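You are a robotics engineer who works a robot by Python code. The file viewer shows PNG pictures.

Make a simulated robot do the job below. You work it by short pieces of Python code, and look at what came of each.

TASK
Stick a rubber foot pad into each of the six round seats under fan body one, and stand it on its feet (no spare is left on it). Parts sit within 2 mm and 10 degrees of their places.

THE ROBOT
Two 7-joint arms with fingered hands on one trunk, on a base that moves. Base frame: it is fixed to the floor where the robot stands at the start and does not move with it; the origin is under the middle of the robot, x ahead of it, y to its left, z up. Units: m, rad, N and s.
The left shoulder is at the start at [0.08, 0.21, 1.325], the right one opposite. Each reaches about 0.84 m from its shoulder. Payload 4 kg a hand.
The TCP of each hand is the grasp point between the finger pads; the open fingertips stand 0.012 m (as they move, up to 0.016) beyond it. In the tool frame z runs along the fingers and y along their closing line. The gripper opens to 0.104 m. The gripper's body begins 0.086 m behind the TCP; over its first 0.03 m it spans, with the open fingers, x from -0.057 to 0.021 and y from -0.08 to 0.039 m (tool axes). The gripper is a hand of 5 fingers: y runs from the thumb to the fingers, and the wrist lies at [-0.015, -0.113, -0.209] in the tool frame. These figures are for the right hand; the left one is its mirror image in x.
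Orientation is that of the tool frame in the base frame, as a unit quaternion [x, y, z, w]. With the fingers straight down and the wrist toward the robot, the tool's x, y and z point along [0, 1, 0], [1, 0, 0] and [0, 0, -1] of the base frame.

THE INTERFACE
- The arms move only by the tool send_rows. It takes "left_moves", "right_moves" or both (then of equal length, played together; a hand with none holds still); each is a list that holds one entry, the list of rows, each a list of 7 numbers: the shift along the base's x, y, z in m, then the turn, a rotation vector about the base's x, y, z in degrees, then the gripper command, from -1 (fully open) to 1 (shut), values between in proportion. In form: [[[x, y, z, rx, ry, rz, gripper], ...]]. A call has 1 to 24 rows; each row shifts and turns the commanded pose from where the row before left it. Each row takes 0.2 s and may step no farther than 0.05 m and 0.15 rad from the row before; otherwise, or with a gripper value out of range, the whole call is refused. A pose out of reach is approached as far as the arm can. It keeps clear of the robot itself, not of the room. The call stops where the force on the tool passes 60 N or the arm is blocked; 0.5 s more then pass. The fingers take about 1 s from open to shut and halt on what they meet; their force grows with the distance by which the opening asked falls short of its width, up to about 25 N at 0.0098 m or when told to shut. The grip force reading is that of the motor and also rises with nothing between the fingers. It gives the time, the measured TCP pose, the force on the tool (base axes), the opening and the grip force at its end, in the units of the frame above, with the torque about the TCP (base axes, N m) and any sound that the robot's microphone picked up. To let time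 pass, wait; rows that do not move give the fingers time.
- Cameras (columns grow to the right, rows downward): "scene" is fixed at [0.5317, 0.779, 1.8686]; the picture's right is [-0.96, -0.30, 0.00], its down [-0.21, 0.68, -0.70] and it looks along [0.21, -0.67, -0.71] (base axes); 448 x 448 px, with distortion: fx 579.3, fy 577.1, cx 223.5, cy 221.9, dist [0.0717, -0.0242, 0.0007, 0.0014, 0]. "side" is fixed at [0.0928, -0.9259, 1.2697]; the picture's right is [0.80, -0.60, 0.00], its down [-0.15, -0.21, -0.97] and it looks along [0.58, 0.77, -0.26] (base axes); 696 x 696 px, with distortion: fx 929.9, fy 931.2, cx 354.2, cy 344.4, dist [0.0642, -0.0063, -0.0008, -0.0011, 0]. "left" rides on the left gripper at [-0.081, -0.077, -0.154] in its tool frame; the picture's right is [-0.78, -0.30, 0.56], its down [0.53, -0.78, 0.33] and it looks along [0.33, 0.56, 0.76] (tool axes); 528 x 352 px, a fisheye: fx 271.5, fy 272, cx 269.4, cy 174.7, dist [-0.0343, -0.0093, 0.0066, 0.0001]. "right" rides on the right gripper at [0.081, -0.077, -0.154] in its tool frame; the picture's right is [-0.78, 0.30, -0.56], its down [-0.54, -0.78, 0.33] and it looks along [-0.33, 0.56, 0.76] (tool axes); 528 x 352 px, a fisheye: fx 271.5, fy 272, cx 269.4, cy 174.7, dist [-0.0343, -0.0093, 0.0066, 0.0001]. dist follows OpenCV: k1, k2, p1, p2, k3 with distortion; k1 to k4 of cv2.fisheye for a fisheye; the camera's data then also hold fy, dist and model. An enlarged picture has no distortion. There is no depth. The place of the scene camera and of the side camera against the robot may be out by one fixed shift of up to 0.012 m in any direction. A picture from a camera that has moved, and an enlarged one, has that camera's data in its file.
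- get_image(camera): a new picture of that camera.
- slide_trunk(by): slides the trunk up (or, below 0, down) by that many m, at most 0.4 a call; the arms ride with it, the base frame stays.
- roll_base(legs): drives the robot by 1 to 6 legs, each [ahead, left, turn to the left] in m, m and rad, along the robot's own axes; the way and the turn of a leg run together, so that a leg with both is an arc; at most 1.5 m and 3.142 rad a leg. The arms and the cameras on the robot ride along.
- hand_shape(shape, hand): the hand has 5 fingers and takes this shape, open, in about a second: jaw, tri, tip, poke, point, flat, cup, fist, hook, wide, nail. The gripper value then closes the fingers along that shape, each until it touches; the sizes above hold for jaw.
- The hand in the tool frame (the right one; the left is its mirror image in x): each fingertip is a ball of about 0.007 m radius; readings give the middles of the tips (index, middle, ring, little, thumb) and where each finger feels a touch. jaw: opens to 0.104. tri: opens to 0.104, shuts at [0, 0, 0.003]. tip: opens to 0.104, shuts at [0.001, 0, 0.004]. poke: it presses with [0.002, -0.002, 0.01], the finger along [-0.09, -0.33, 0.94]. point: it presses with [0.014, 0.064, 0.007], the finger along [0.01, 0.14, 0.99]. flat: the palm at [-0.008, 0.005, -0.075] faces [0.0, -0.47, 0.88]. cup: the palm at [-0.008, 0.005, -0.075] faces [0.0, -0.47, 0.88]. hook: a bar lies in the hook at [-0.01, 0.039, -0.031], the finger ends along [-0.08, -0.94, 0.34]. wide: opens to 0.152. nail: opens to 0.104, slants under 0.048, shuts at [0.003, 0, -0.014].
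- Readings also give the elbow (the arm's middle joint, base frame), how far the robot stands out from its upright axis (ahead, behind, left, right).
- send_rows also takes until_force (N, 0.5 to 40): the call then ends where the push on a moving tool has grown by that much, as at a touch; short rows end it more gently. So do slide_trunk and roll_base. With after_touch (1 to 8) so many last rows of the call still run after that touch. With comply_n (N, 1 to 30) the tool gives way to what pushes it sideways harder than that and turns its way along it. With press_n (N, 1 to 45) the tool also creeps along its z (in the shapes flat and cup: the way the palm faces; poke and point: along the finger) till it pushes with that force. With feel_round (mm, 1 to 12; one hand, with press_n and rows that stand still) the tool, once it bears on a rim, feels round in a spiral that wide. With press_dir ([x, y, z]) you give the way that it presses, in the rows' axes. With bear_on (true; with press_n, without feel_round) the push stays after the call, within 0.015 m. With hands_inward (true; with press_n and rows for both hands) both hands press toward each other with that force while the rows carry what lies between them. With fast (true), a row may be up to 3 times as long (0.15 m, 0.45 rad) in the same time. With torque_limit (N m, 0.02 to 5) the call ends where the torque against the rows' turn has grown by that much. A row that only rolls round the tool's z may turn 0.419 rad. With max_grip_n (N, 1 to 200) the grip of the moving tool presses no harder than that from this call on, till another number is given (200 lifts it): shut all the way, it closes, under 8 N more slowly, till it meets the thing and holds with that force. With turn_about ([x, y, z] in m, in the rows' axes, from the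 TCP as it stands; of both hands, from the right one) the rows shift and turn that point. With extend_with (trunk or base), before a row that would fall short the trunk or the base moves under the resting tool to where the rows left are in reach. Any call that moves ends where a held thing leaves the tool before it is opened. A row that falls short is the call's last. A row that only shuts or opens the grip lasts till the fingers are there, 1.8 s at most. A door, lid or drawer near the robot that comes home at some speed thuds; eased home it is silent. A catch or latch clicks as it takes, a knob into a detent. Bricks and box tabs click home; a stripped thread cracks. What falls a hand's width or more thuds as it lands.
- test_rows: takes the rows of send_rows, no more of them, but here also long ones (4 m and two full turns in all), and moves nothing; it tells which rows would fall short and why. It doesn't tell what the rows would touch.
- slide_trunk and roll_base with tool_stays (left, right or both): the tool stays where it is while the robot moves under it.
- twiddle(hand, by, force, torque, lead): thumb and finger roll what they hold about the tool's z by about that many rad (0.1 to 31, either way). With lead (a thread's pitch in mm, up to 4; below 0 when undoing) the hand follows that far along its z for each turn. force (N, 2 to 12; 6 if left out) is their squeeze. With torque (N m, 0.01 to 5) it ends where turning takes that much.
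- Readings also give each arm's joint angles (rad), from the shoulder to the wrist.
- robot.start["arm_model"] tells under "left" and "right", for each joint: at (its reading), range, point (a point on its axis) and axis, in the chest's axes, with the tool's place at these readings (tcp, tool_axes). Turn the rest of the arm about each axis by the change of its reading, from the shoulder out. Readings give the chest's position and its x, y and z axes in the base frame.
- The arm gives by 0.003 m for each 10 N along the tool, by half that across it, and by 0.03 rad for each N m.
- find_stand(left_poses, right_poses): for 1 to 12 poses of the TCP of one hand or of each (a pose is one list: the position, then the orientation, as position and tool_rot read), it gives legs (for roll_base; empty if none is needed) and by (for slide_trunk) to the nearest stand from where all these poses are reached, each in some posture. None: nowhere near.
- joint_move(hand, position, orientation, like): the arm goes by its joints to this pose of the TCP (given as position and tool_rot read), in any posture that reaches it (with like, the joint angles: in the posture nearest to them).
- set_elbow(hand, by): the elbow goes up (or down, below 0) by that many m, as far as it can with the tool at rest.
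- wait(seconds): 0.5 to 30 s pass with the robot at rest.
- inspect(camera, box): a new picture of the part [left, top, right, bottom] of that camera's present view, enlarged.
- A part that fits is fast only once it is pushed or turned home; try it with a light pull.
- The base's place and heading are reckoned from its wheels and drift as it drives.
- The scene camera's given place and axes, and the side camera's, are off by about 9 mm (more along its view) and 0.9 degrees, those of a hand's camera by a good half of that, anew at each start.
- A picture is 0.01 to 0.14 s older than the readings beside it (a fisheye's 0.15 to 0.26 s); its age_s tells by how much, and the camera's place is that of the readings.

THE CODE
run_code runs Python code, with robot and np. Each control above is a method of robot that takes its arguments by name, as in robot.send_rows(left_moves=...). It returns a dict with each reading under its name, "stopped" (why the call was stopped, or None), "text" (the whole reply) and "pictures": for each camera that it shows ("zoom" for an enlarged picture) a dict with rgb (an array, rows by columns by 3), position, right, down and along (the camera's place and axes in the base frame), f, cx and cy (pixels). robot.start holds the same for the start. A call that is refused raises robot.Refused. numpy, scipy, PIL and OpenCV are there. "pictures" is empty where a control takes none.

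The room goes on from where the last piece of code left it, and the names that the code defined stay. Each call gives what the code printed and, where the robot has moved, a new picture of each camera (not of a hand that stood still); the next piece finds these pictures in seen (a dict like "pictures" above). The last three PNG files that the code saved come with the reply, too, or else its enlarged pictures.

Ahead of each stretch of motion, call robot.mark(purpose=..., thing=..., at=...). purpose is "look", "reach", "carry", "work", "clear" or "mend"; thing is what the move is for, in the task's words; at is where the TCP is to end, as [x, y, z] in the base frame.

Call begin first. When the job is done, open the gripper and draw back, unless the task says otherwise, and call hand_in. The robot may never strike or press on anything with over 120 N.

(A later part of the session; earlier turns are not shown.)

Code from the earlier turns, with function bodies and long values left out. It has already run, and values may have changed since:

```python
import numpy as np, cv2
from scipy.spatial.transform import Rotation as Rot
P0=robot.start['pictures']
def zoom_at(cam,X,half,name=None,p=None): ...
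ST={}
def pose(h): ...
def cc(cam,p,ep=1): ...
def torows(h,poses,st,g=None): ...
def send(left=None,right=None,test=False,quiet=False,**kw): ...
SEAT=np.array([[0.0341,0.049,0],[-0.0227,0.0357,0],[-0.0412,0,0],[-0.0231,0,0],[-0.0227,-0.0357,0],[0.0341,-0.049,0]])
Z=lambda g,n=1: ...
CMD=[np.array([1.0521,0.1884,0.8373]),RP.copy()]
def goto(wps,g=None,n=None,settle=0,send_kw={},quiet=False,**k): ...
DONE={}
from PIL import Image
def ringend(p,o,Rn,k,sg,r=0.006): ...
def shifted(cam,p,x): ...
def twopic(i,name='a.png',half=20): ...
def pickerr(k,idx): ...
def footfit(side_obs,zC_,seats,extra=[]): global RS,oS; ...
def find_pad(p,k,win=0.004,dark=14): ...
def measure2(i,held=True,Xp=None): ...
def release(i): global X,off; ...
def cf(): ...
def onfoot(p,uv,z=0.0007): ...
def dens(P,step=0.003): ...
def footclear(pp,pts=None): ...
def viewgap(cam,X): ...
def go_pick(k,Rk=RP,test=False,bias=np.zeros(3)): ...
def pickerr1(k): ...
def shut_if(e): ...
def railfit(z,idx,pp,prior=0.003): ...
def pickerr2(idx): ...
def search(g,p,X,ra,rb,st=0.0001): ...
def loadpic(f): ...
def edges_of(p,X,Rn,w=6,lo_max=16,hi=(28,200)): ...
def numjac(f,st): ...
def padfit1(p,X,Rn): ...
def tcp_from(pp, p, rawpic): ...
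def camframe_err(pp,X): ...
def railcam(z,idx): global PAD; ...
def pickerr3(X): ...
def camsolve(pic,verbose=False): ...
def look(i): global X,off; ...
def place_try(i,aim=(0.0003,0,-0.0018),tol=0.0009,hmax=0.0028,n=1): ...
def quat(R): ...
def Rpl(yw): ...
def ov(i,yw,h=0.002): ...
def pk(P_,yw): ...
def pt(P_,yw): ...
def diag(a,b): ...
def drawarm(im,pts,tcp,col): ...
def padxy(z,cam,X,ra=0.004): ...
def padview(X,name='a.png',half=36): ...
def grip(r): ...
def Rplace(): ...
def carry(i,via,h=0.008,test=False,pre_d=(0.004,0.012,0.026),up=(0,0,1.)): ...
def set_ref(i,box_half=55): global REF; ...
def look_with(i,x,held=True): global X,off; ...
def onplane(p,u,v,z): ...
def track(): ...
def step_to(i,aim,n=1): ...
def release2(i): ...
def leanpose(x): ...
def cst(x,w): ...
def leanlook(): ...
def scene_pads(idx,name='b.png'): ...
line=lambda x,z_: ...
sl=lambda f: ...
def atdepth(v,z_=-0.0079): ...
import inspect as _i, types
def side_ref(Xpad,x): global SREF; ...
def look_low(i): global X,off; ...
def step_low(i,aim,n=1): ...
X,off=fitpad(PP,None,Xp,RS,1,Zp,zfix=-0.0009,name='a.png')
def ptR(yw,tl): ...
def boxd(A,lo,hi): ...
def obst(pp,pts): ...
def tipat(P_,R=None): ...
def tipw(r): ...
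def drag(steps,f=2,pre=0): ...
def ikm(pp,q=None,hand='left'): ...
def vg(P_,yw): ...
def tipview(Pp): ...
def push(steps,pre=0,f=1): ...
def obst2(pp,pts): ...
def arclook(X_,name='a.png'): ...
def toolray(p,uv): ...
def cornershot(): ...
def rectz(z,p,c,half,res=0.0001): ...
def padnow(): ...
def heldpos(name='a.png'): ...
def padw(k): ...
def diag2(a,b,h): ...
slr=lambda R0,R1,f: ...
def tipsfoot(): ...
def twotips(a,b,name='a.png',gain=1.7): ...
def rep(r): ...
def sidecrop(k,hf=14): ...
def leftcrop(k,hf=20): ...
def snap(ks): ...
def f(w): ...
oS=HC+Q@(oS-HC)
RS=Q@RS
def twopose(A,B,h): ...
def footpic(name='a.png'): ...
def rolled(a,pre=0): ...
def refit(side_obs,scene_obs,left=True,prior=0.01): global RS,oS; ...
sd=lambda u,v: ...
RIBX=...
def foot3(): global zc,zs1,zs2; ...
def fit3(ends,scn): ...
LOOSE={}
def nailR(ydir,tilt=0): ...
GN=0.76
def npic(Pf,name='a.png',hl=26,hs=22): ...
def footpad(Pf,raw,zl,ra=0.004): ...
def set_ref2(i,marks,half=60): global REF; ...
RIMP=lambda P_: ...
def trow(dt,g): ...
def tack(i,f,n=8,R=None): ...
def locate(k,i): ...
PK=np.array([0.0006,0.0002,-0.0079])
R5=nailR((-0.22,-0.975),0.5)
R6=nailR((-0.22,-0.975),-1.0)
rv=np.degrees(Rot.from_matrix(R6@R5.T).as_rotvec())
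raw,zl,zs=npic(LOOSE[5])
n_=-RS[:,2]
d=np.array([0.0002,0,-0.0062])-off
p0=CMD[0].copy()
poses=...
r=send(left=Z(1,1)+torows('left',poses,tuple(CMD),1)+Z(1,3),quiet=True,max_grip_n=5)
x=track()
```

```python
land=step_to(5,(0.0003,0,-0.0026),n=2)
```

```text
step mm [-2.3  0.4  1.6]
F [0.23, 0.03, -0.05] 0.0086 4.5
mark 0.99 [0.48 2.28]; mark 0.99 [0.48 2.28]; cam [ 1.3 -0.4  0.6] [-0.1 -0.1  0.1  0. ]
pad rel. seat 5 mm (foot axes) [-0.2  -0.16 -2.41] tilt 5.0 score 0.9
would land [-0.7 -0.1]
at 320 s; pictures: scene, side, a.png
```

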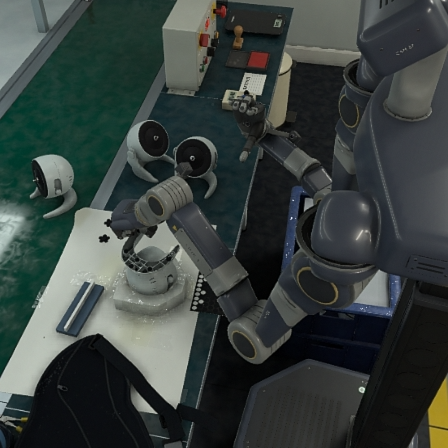

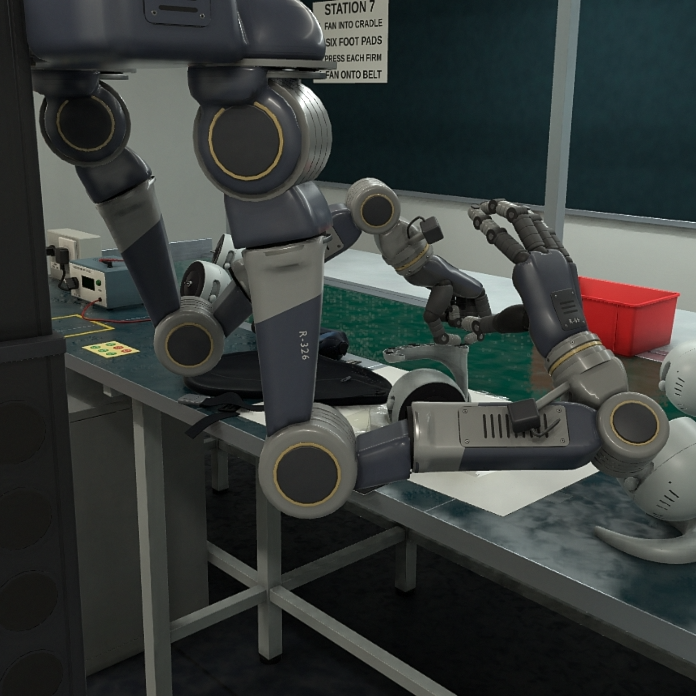

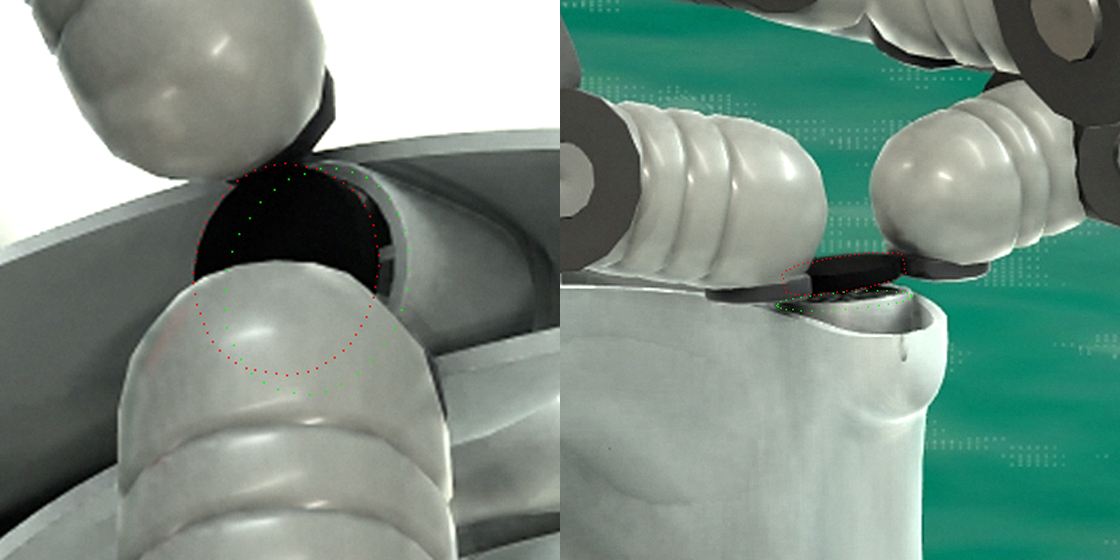

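```python
r=send(left=Z(0.65,3),quiet=True);look_with(5,track(),held=False)
```

```text
mark 0.99 [0.48 2.28]; mark 0.99 [0.48 2.28]; cam [ 1.3 -0.4  0.6] [-0.1 -0.1  0.1  0. ]
pad rel. seat 5 mm (foot axes) [-0.03  0.54 -1.37] tilt 1.1 score 1.64
at 322 s; pictures: scene, left, side, b.png
```

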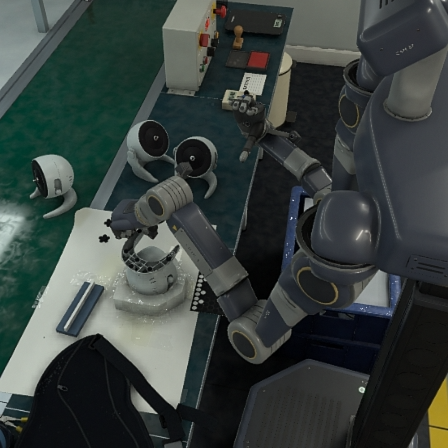

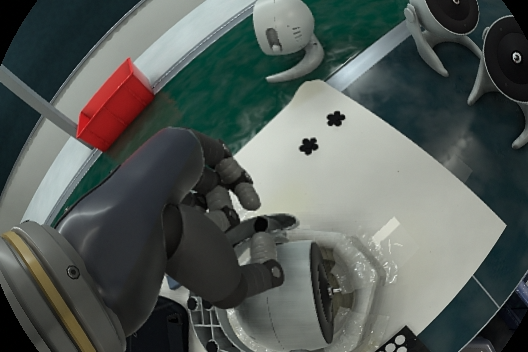

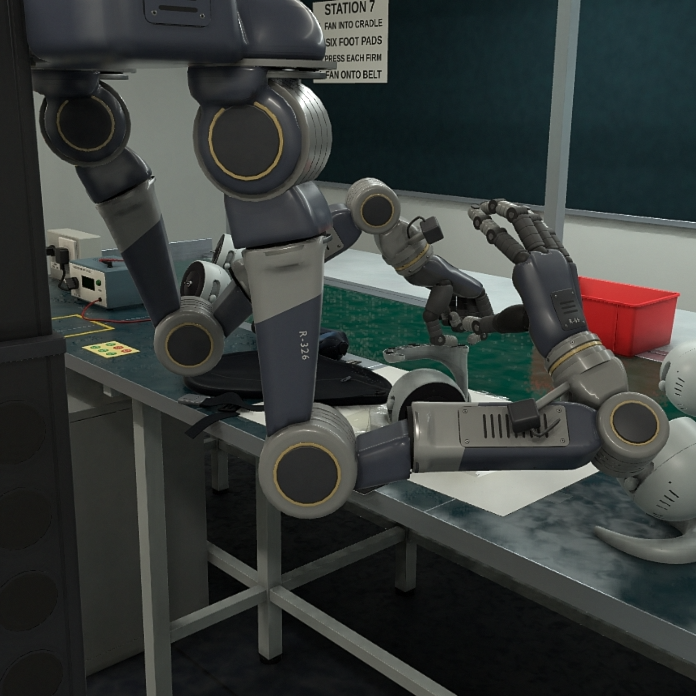

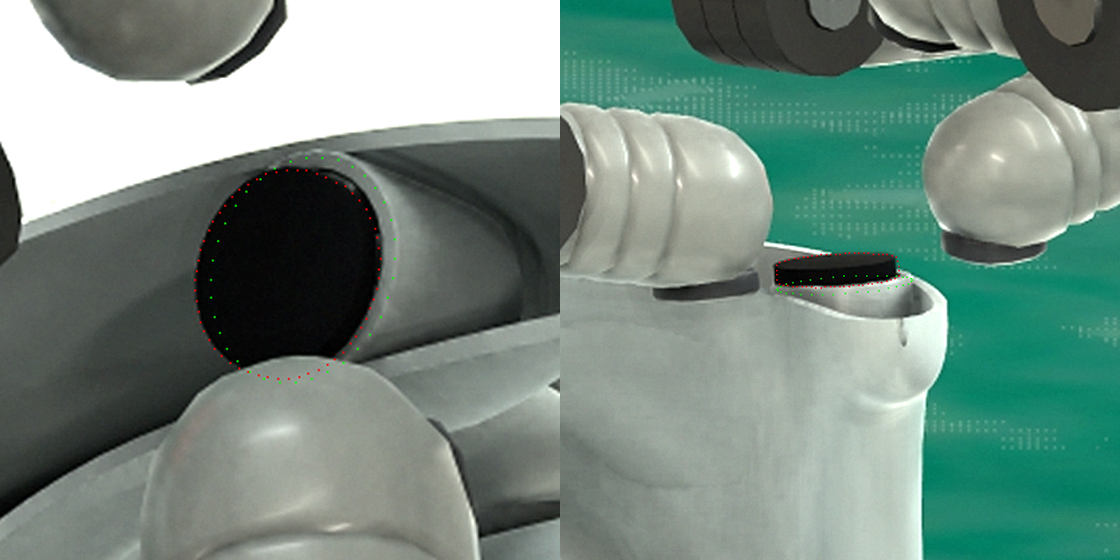

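```python
DONE[5]=np.array([-0.0003,0.0008,-0.001])
CMD[0]=CMD[0]+R6@np.array([0.001,0,0])*0
r=tack(5,3.2,n=8);raw,zl,zs=npic(SEAT[5],hs=30)
```

```text
None F foot [ 0.1 -0.6 -2.3] torque tool [-0.02 -0.02 -0.04] open 0.0 tcp foot [ 32.9 -45.8   4.9]
at 326 s; pictures: scene, left, side, a.png
```

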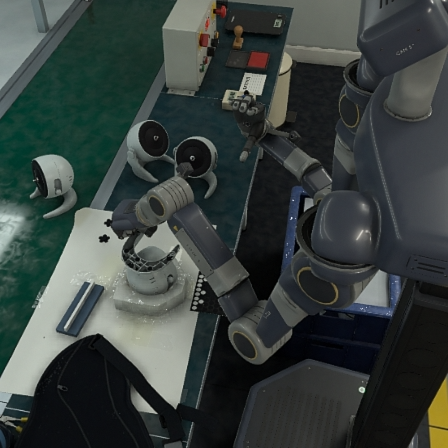

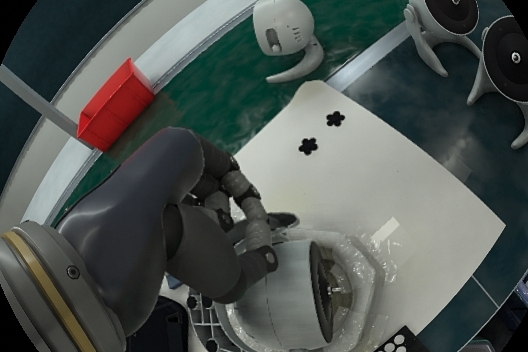

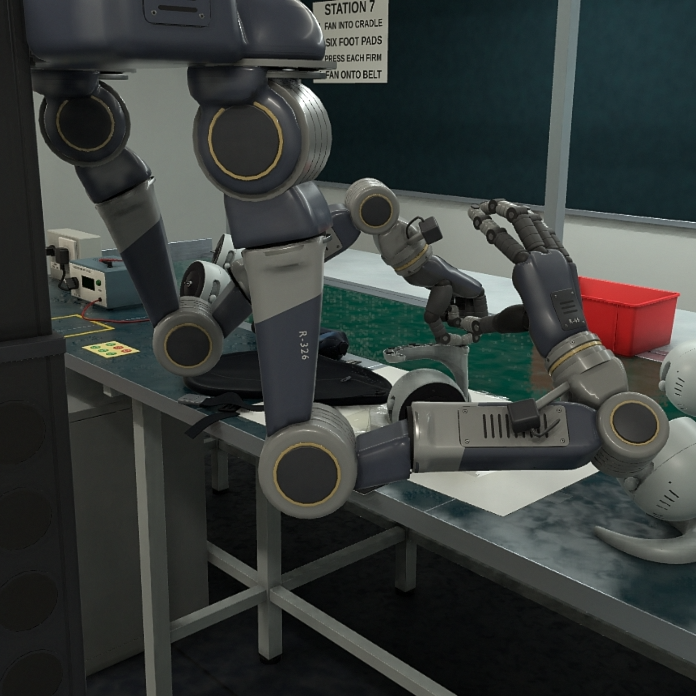

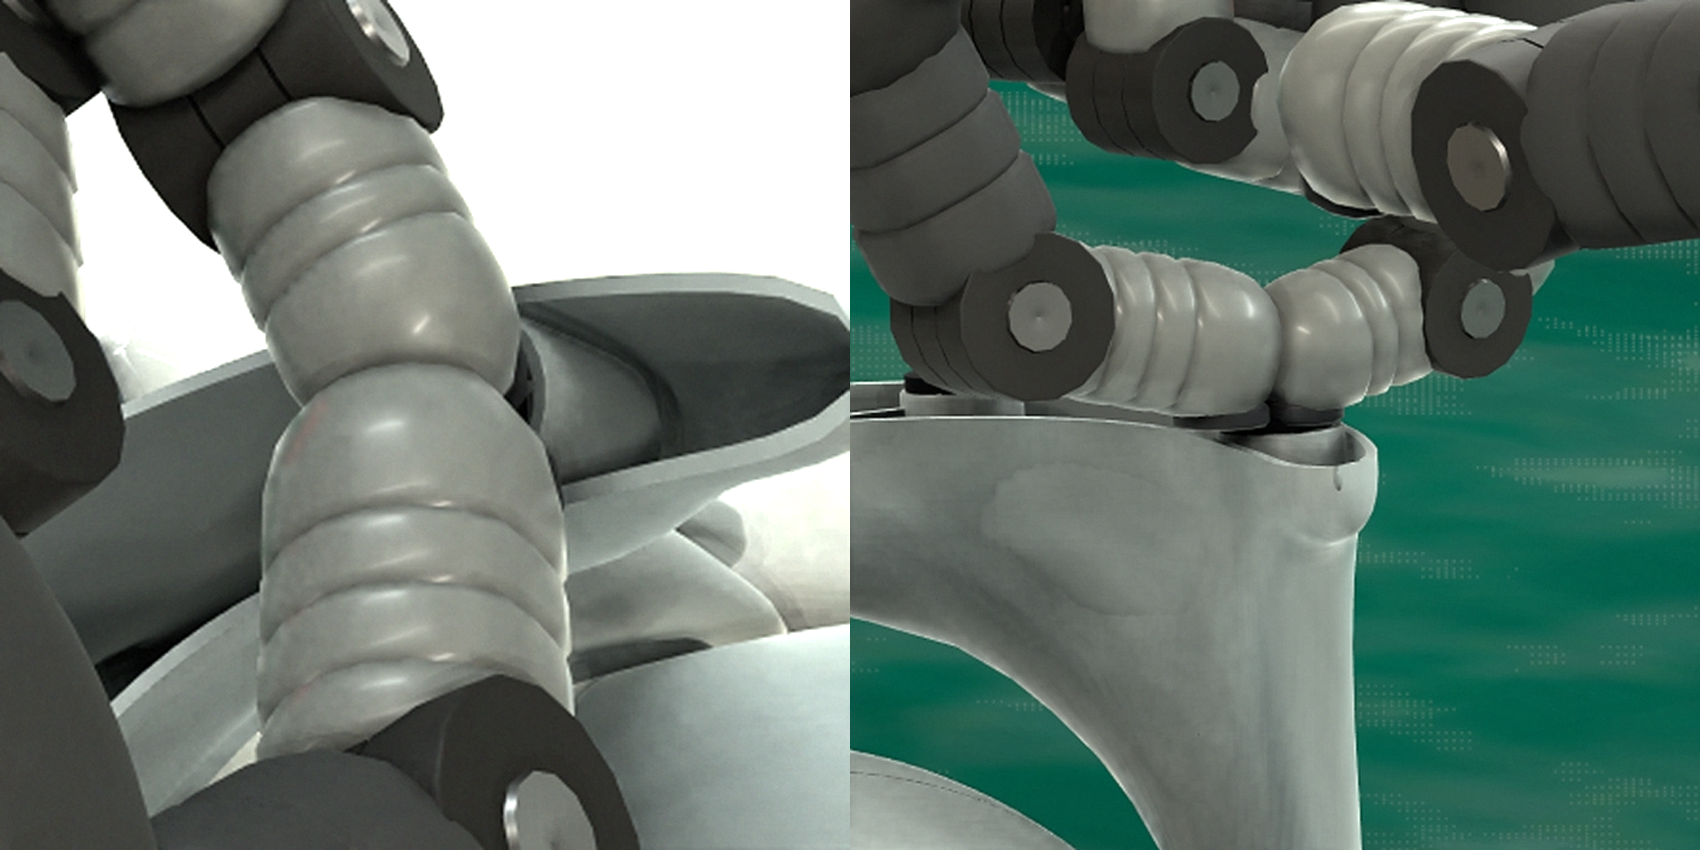

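```python
RN0=nailR((-0.05,-1),-0.5);tN=oS+RS@(LOOSE[0]+[-0.001,0.0003,0])-RN0@PK;n_=-RS[:,2];p0,R0=CMD[0].copy(),CMD[1];hv=tN+n_*0.009
q0=np.array(ST['left_joint angles']);chest=np.array(ST['chest position']);print(np.round(ikm((tN,RN0))[:2],3))
poses=[(p0+n_*0.003,R0),(p0+n_*0.009,R0)]+[((p0+n_*0.012)*(1-f)+(hv+n_*0.006)*f,slr(R0,RN0,f)) for f in(0.12,0.4,0.72,0.95)]+[(hv,RN0)]
robot.mark(purpose='mend',thing='rubber foot pad (slid off seat 0)',at=[float(a) for a in tN])
r=send(left=torows('left',poses,tuple(CMD),[1,1,1,GN,GN,GN,GN])+Z(GN,3),quiet=True,max_grip_n=5);CMD[0],CMD[1]=poses[-1];rep(r)
raw,zl,zs=npic(LOOSE[0]);v=footpad(LOOSE[0],raw,zl,0.005)
def seatpics(ks,name='b.png',hf=12):
    raw=cc('left',robot.get_image(camera='left')['pictures']['left']);rows=[]
    for cam,p0_,h_ in(('left',raw,hf),('side',cc('side',P0['side']),9),('scene',cc('scene',P0['scene']),7)):
        rows.append(np.hstack([cv2.resize(np.clip(zoom_at(cam,oS+RS@SEAT[k],h_,None,p0_)['rgb']*2.0,0,255).astype(np.uint8),(330,330),interpolation=cv2.INTER_AREA) for k in ks]))
    Image.fromarray(np.vstack(rows)).save(name)
seatpics((5,4,3,2,1))
```

```text
[0.    0.564]
None F foot [-0.2  0.1  0.1] torque tool [-0.02  0.03 -0.  ] open 0.0129 tcp foot [19.6 50.2  1.3]
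score 0.42 shift [0.2 2.4] pad in tool [ 0.  -2.2 -1.4] at nail depth [-3.4 -5.4 -7.9]
at 328 s; pictures: scene, left, side, a.png, b.png
```

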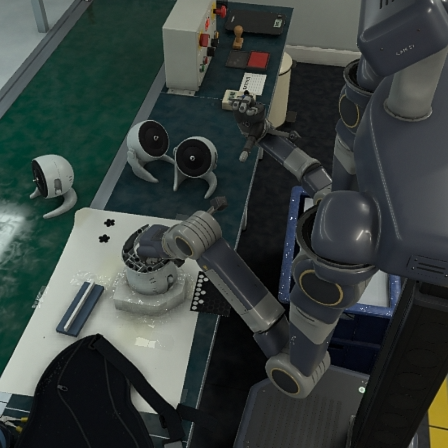

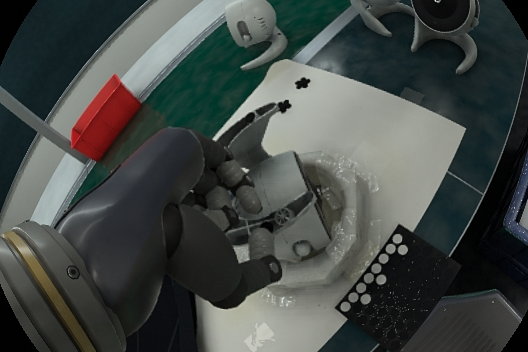

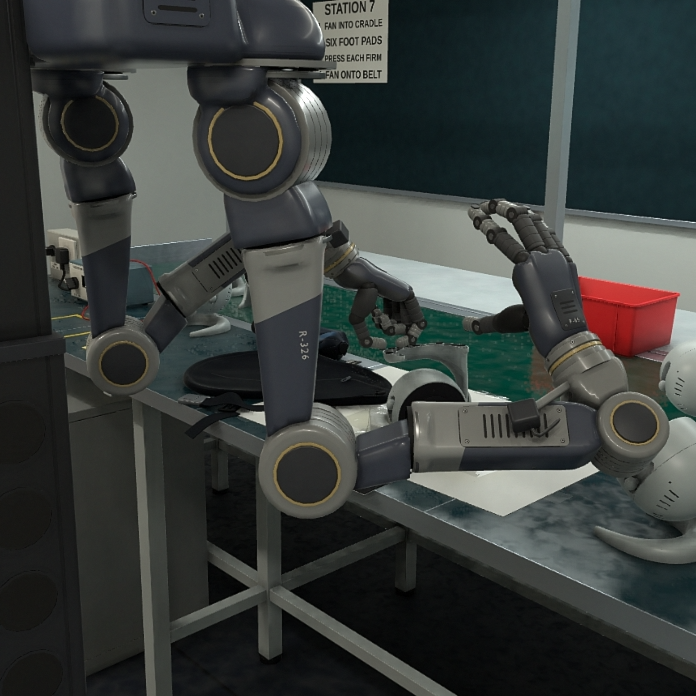

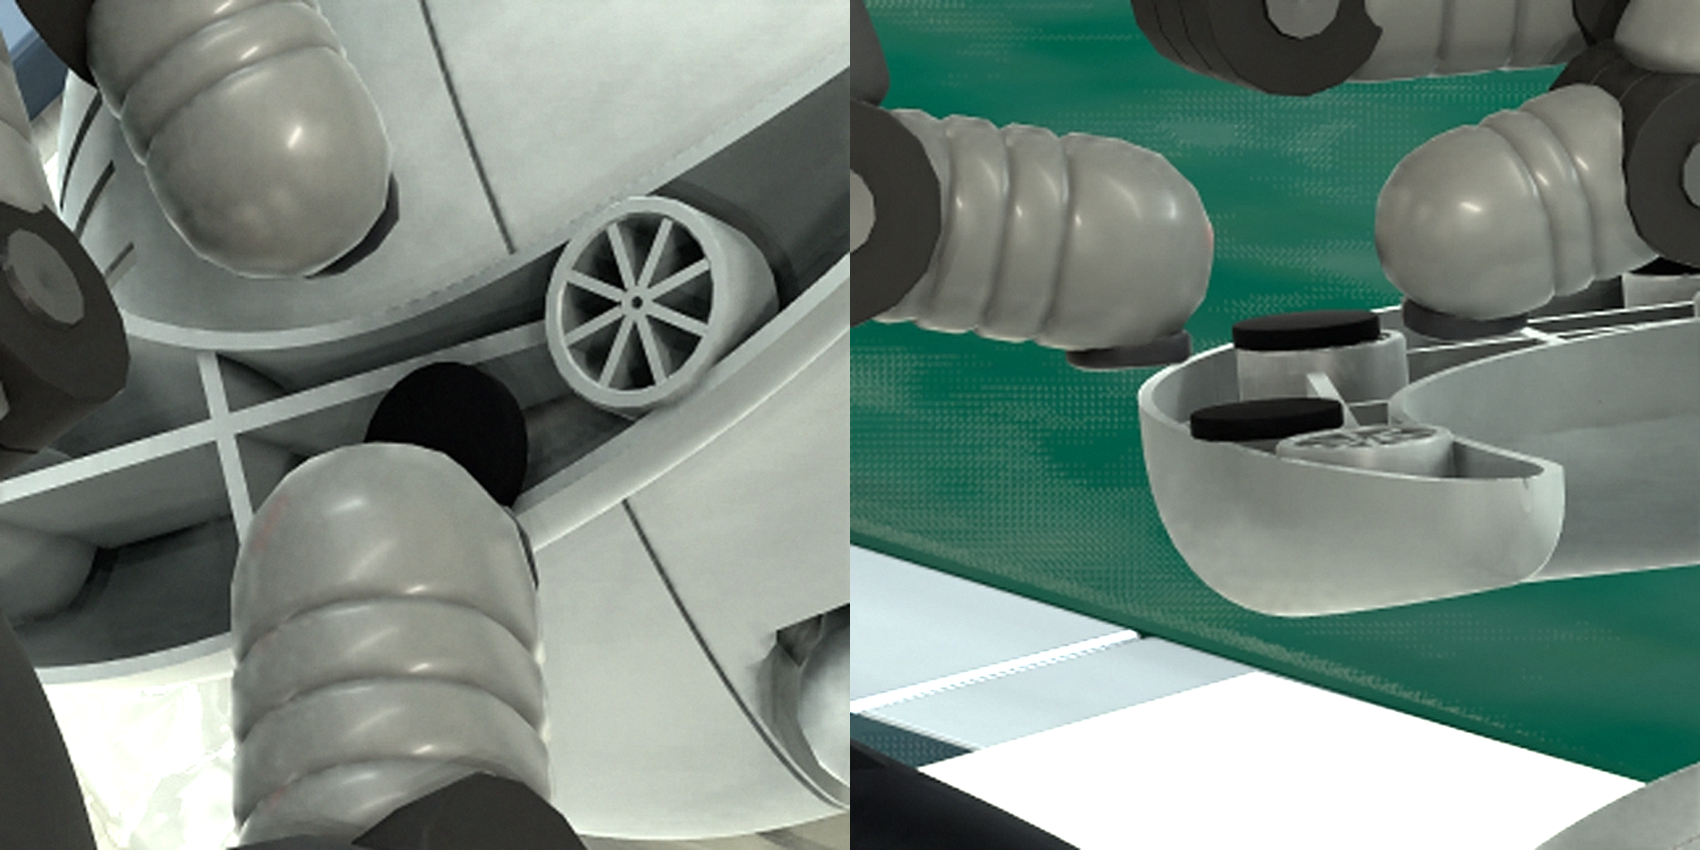

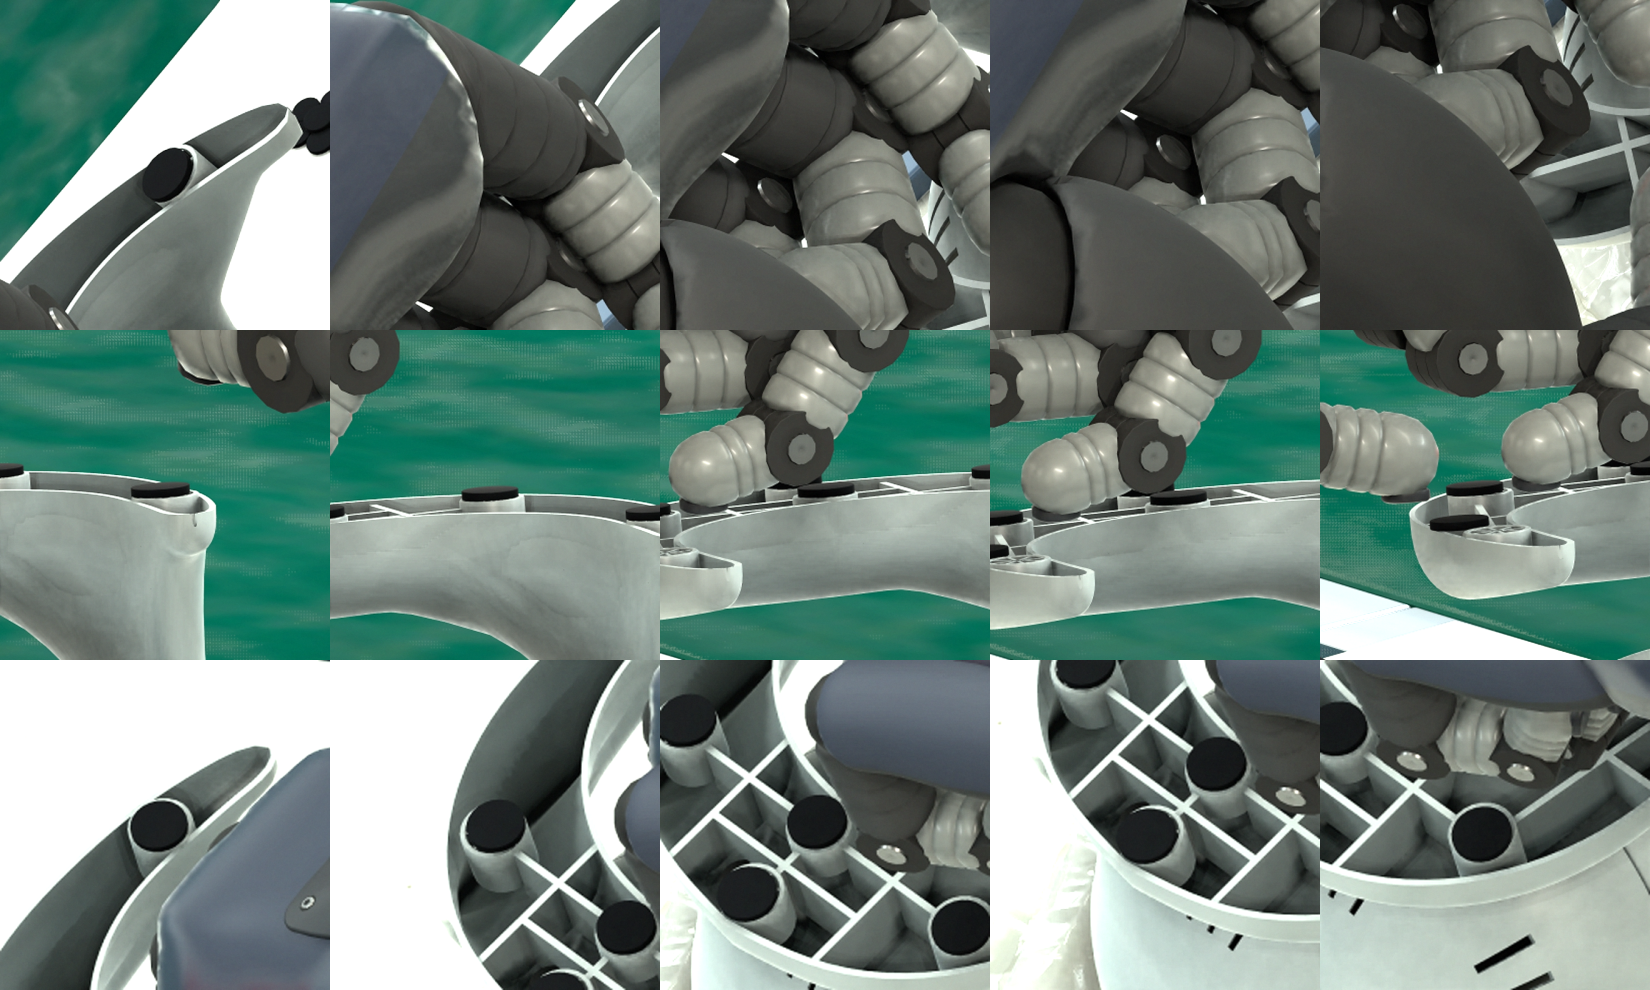

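```python
tipL=np.array([0.0603,0.0450,0.0007])
set_ref2(0,[tipL+[-0.001,0,0],tipL+[-0.0025,0.0003,0],RIBX['c']],half=52)
dd_=np.r_[v[:2]+[0.0003,0.0003]-[0.0007,0.0003]]
r=goto([(CMD[0]+RN0@np.r_[dd_,0.003],RN0),(CMD[0]+RN0@np.r_[dd_,0.0055],RN0)],g=GN,n=3,settle=1,quiet=True)
r=send(left=Z(GN,6),press_n=1.5,bear_on=True,quiet=True);rep(r)
raw,zl,zs=npic(LOOSE[0]);v=footpad(LOOSE[0],raw,zl,0.005)
```

```text
seat score 7.0 cam [ 1.5 -0.   0.9]
None F foot [-0.2  0.4 -0.8] torque tool [-0.03 -0.01  0.02] open 0.0129 tcp foot [19.6 55.7  7.5]
  touch foot [26.2 45.6  0.1]
score 0.55 shift [0.6 1.8] pad in tool [-0.3  0.1 -9.3] at nail depth [ 0.5  0.8 -7.9]
at 331 s; pictures: scene, left, side, b.png, a.png
```

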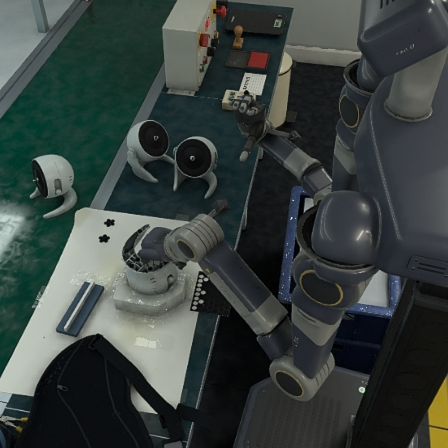

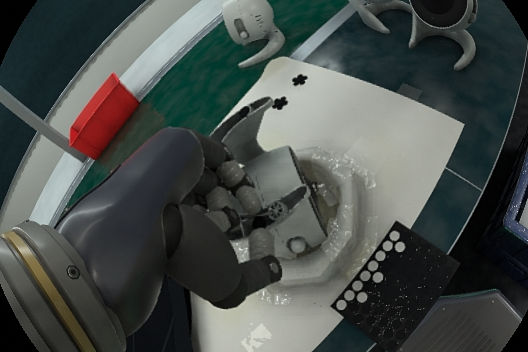

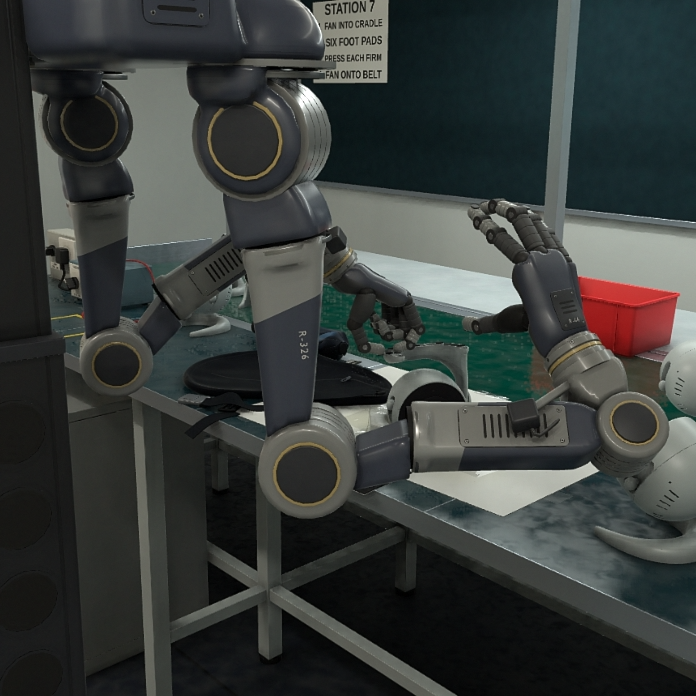

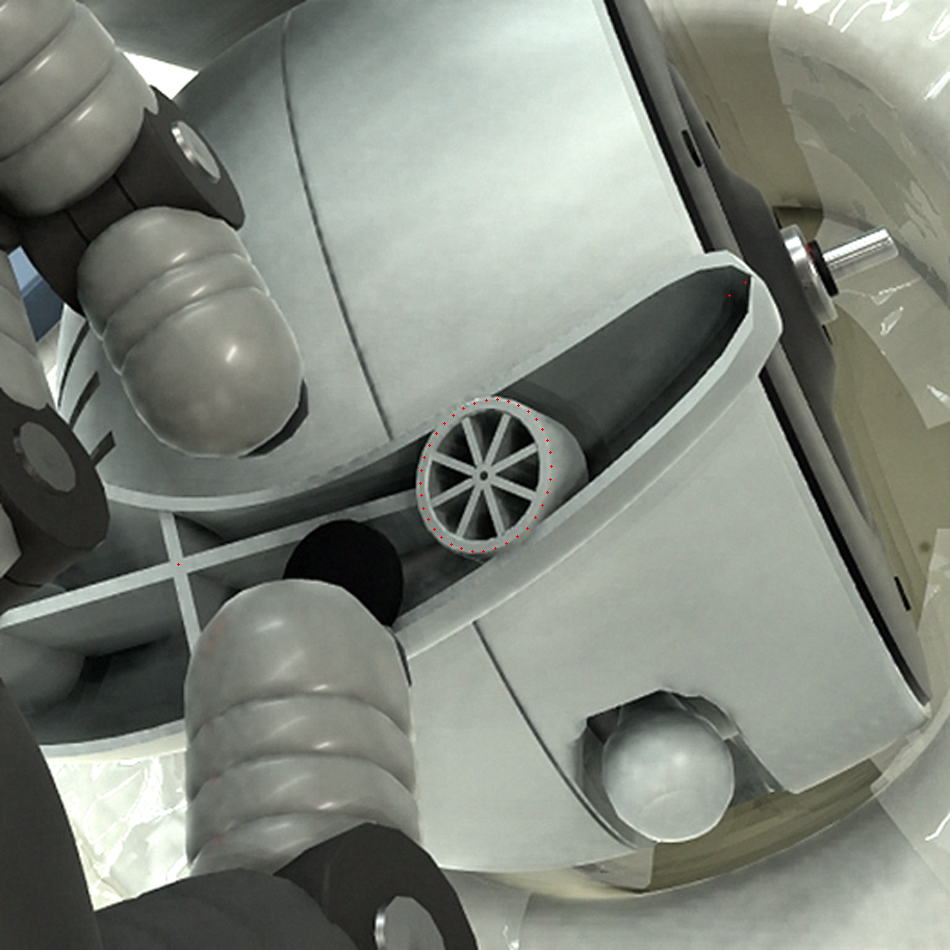

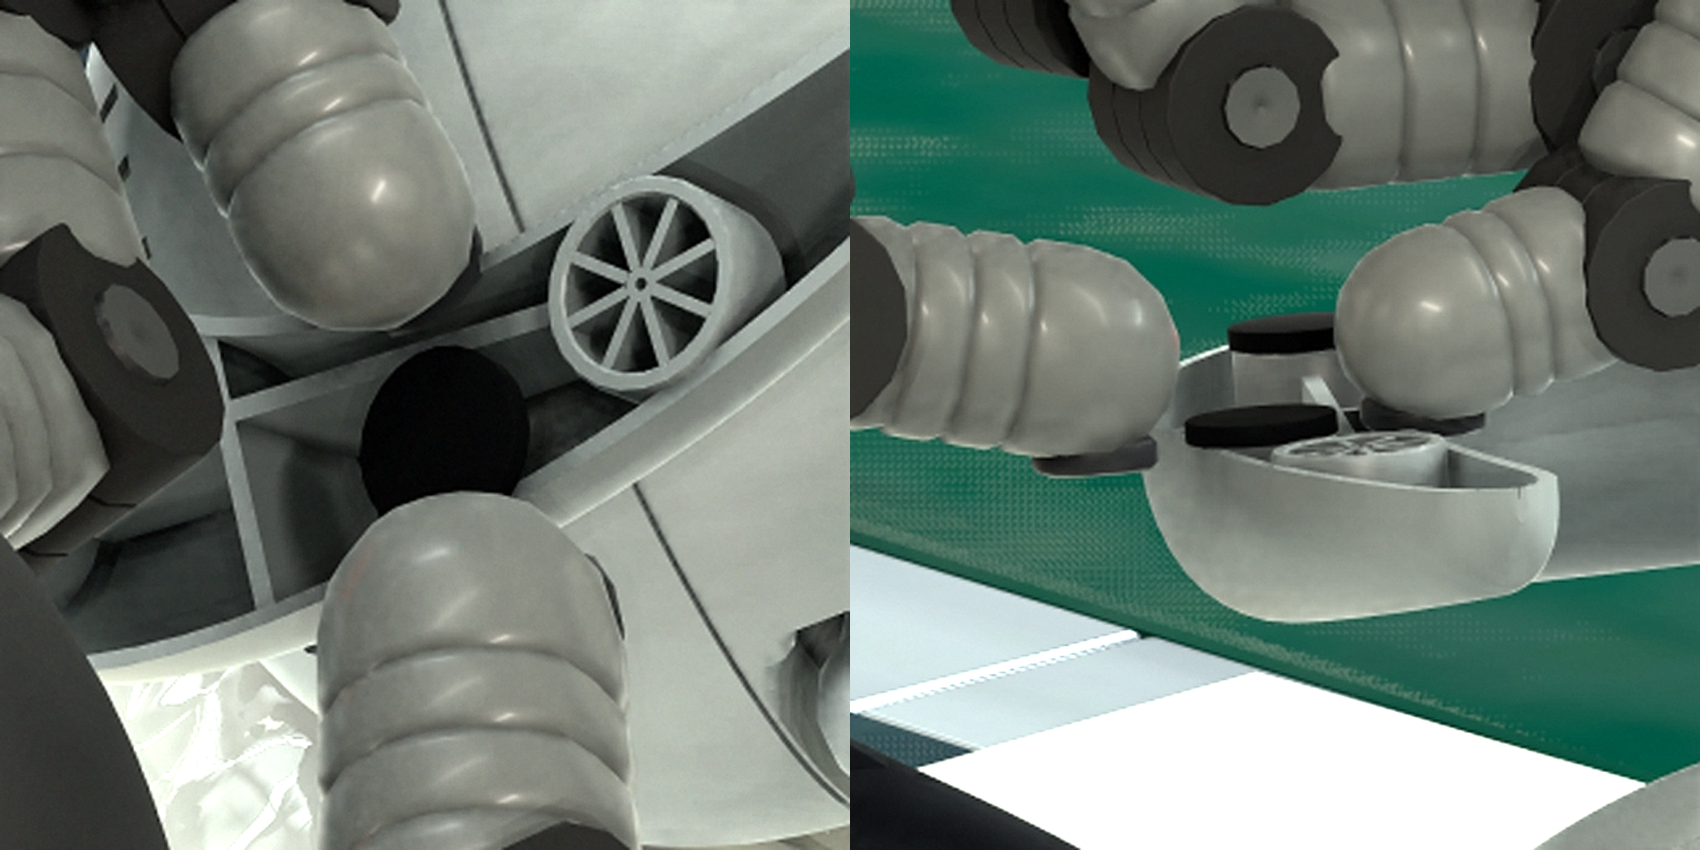

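```python
r=send(left=Z(GN,3),press_n=2.3,bear_on=True,quiet=True);rep(r)
r=send(left=Z(0.91,3),max_grip_n=5,press_n=2.3,quiet=True);rep(r);grip(r)
raw,zl,zs=npic(LOOSE[0]);h1=heldpos(None)
```

```text
None F foot [ 0.4  0.3 -2.9] torque tool [-0.03  0.01  0.02] open 0.0124 tcp foot [20.2 54.9  7.1]
  touch foot [26.5 44.9 -0.2]
None F foot [-0.   0.3 -3. ] torque tool [-0.03 -0.   -0.02] open 0.0087 tcp foot [19.8 55.9  8. ]
  touch foot [20.6 49.8 -1.4]
  touch foot [20.3 62.2 -1. ]
None 0.0087 5.1 [[-0.0011, 0.0061, -0.0094], None, None, None, [-0.0002, -0.0062, -0.0091]] [-0.7, 1.1, 2.8] [-0.0026, 0.01, -0.0153] [-0.0034, -0.0116, -0.0163] [0.8643 0.0366 0.9121]
held pad score 0.27 tool xy mm [0.52 0.24]
at 333 s; pictures: scene, left, side, a.png
```

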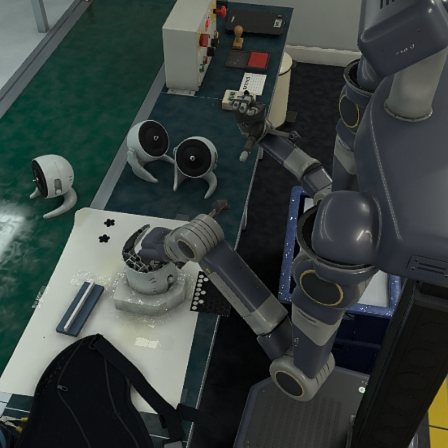

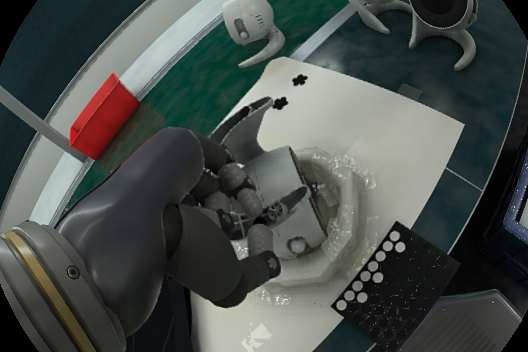

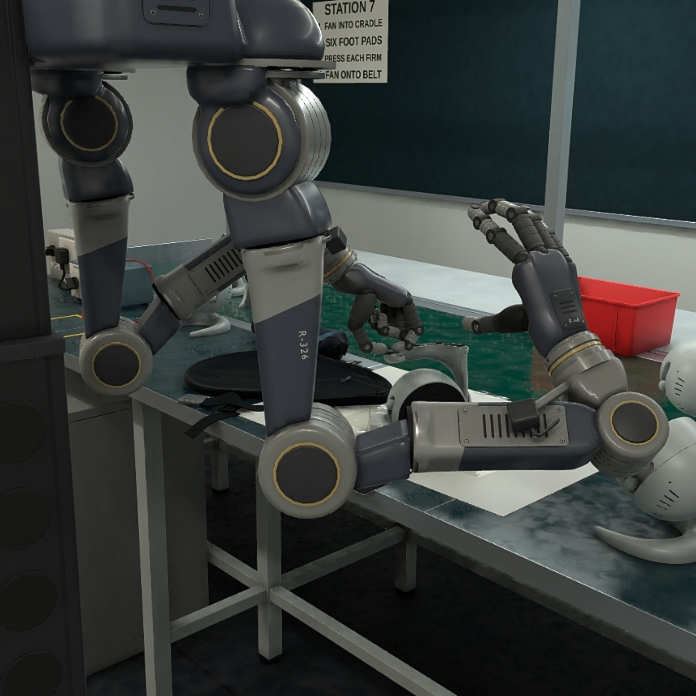

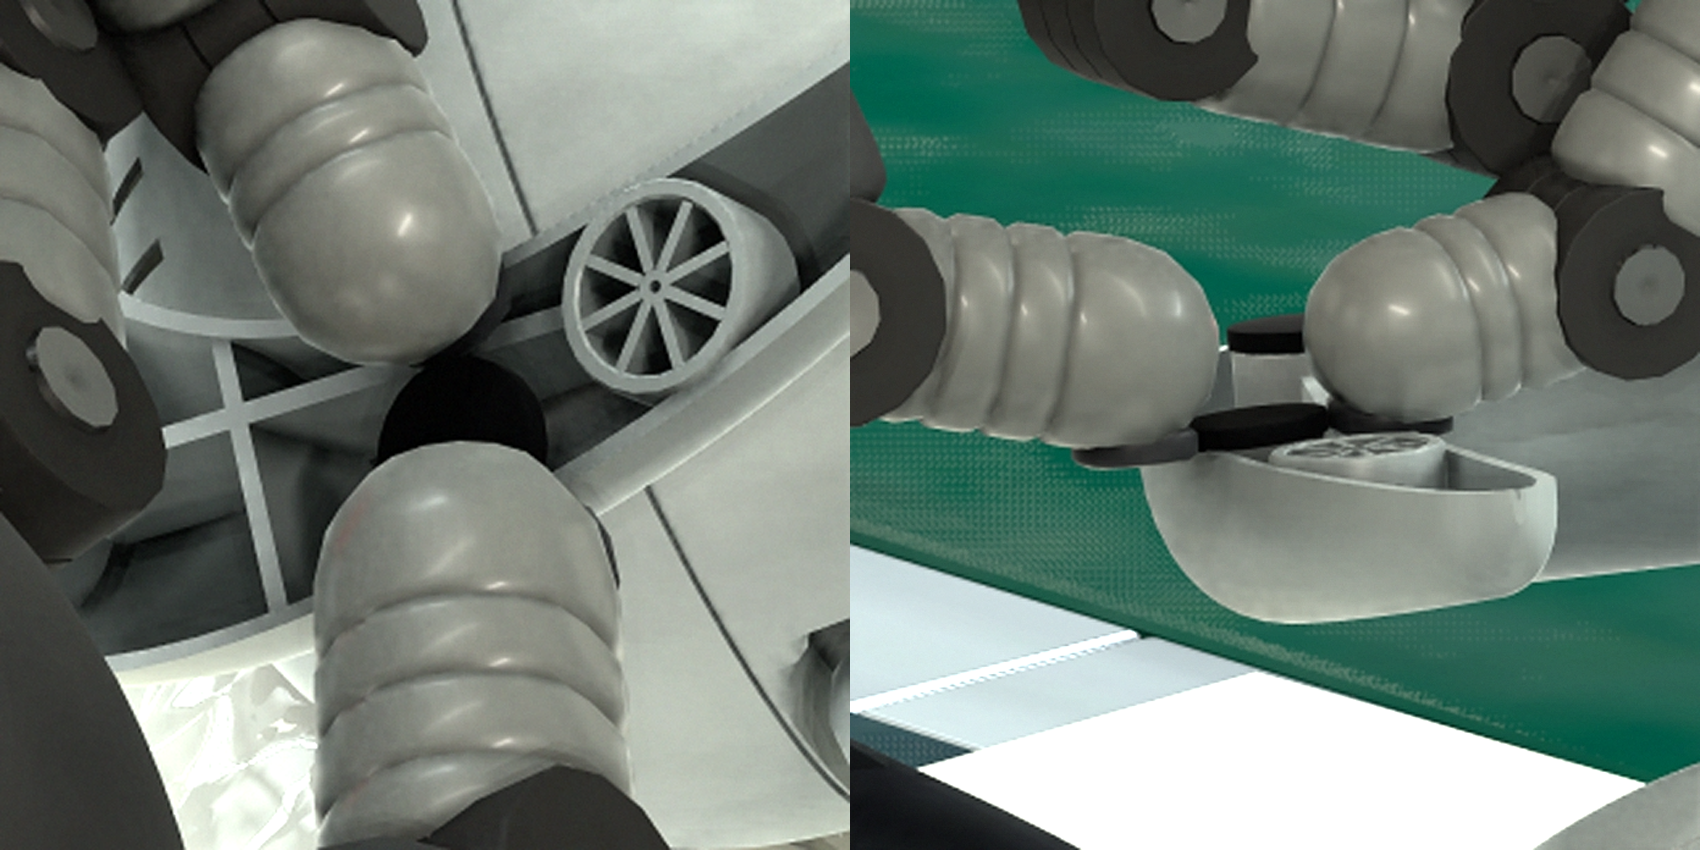

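```python
PADT=np.array([-0.0002,-0.0003,-0.0088]);CMD[0]=pose('left')[0];n_=-RS[:,2];R6=RN0
x=track();SAMP=[];look_with(0,x)
d=np.array([-0.0005,0,-0.0058])-off;p0=CMD[0].copy()
robot.mark(purpose='carry',thing='rubber foot pad',at=[float(a) for a in p0+RS@(np.array([0,0,-0.002])-off)])
poses=[(p0+n_*0.0015,R6),(p0+n_*0.0035,R6),(p0+n_*0.0062,R6),(p0+RS@np.array([d[0]*0.5,d[1]*0.5,d[2]-0.0005]),R6),(p0+RS@d,R6)]
r=send(left=Z(1,1)+torows('left',poses,tuple(CMD),1)+Z(1,3),quiet=True,max_grip_n=5);CMD[0],CMD[1]=poses[-1];grip(r)
SAMP=[];x=track();look_with(0,x)
```

```text
mark 0.99 [1.8  2.52]; mark 0.99 [1.8  2.52]; mark 0.94 [2.52 2.4 ]; cam [1.3 0.4 1.2] [-0.2  0.   0.1 -0.3  0.   0.2]
pad rel. seat 0 mm (foot axes) [-14.96   3.22   0.01] tilt 1.9 score 1.14
None 0.0081 5.1 [[0.0002, 0.0053, -0.0079], None, None, None, [0.0004, -0.0047, -0.0076]] [-0.9, 1.0, -0.4] [-0.0025, 0.0114, -0.0137] [-0.0034, -0.0116, -0.0163] [0.8625 0.0222 0.9189]
mark 0.78 [1.44 0.6 ]; mark 0.79 [1.44 0.72]; mark 0.83 [1.32 0.96]; cam [0. 0. 0.] []
Traceback (most recent call last):
  File "code268", line 7, in <module>
    SAMP=[];x=track();look_with(0,x)
                      ~~~~~~~~~^^^^^
  File "code154", line 32, in look_with
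    cam=shifted('left',rawL,x);Xp=cam['position']+axes(cam).T@(CT[0]@(PADT+[-0.0013,0.0019,0.0006])+CT[1])
  File "code100", line 11, in shifted
    q=corr(p,np.r_[0,0,0,x[3:6]]);q['position']=q['position']+x[:3];return q
                         ~^^^^^
TypeError: 'NoneType' object is not subscriptable
at 335 s; pictures: scene, left, side, a.png
```

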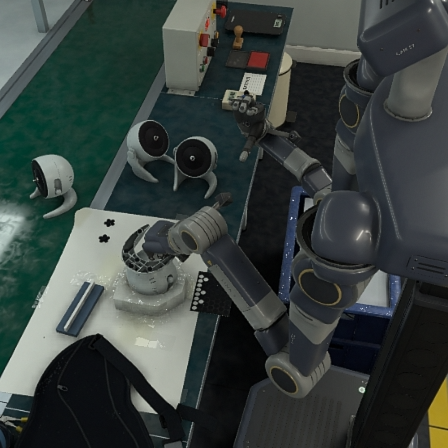

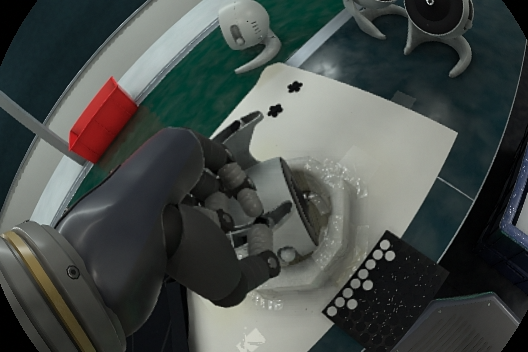

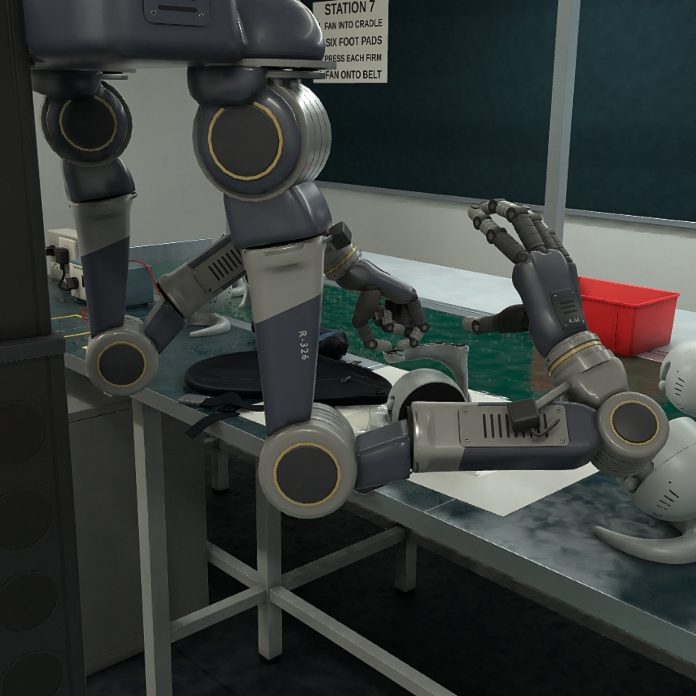

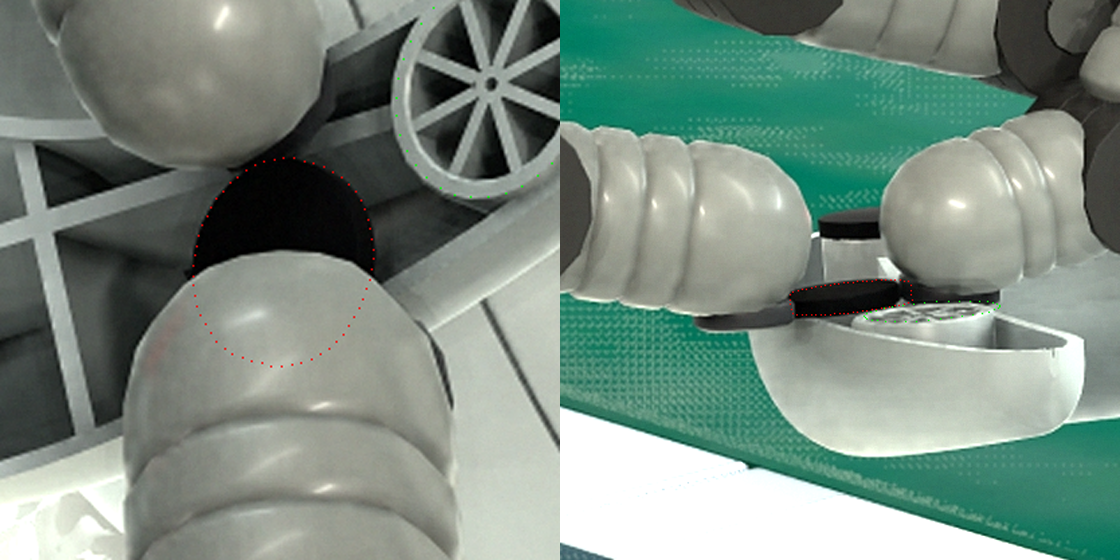

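```python
src=_i.getsource(track).replace('M.max()>0.85','M.max()>0.72');exec(src,globals())
SAMP=[];x=track();look_with(0,x)
```

```text
mark 0.78 [1.44 0.6 ]; mark 0.79 [1.44 0.72]; mark 0.83 [1.32 0.96]; cam [ 1.2  1.1 -0.9] [ 0.2  1.  -0.4 -0.7  0.2 -0.4]
pad rel. seat 0 mm (foot axes) [ 0.86  0.98 -4.92] tilt 2.1 score 1.02
at 335 s; pictures: a.png
```

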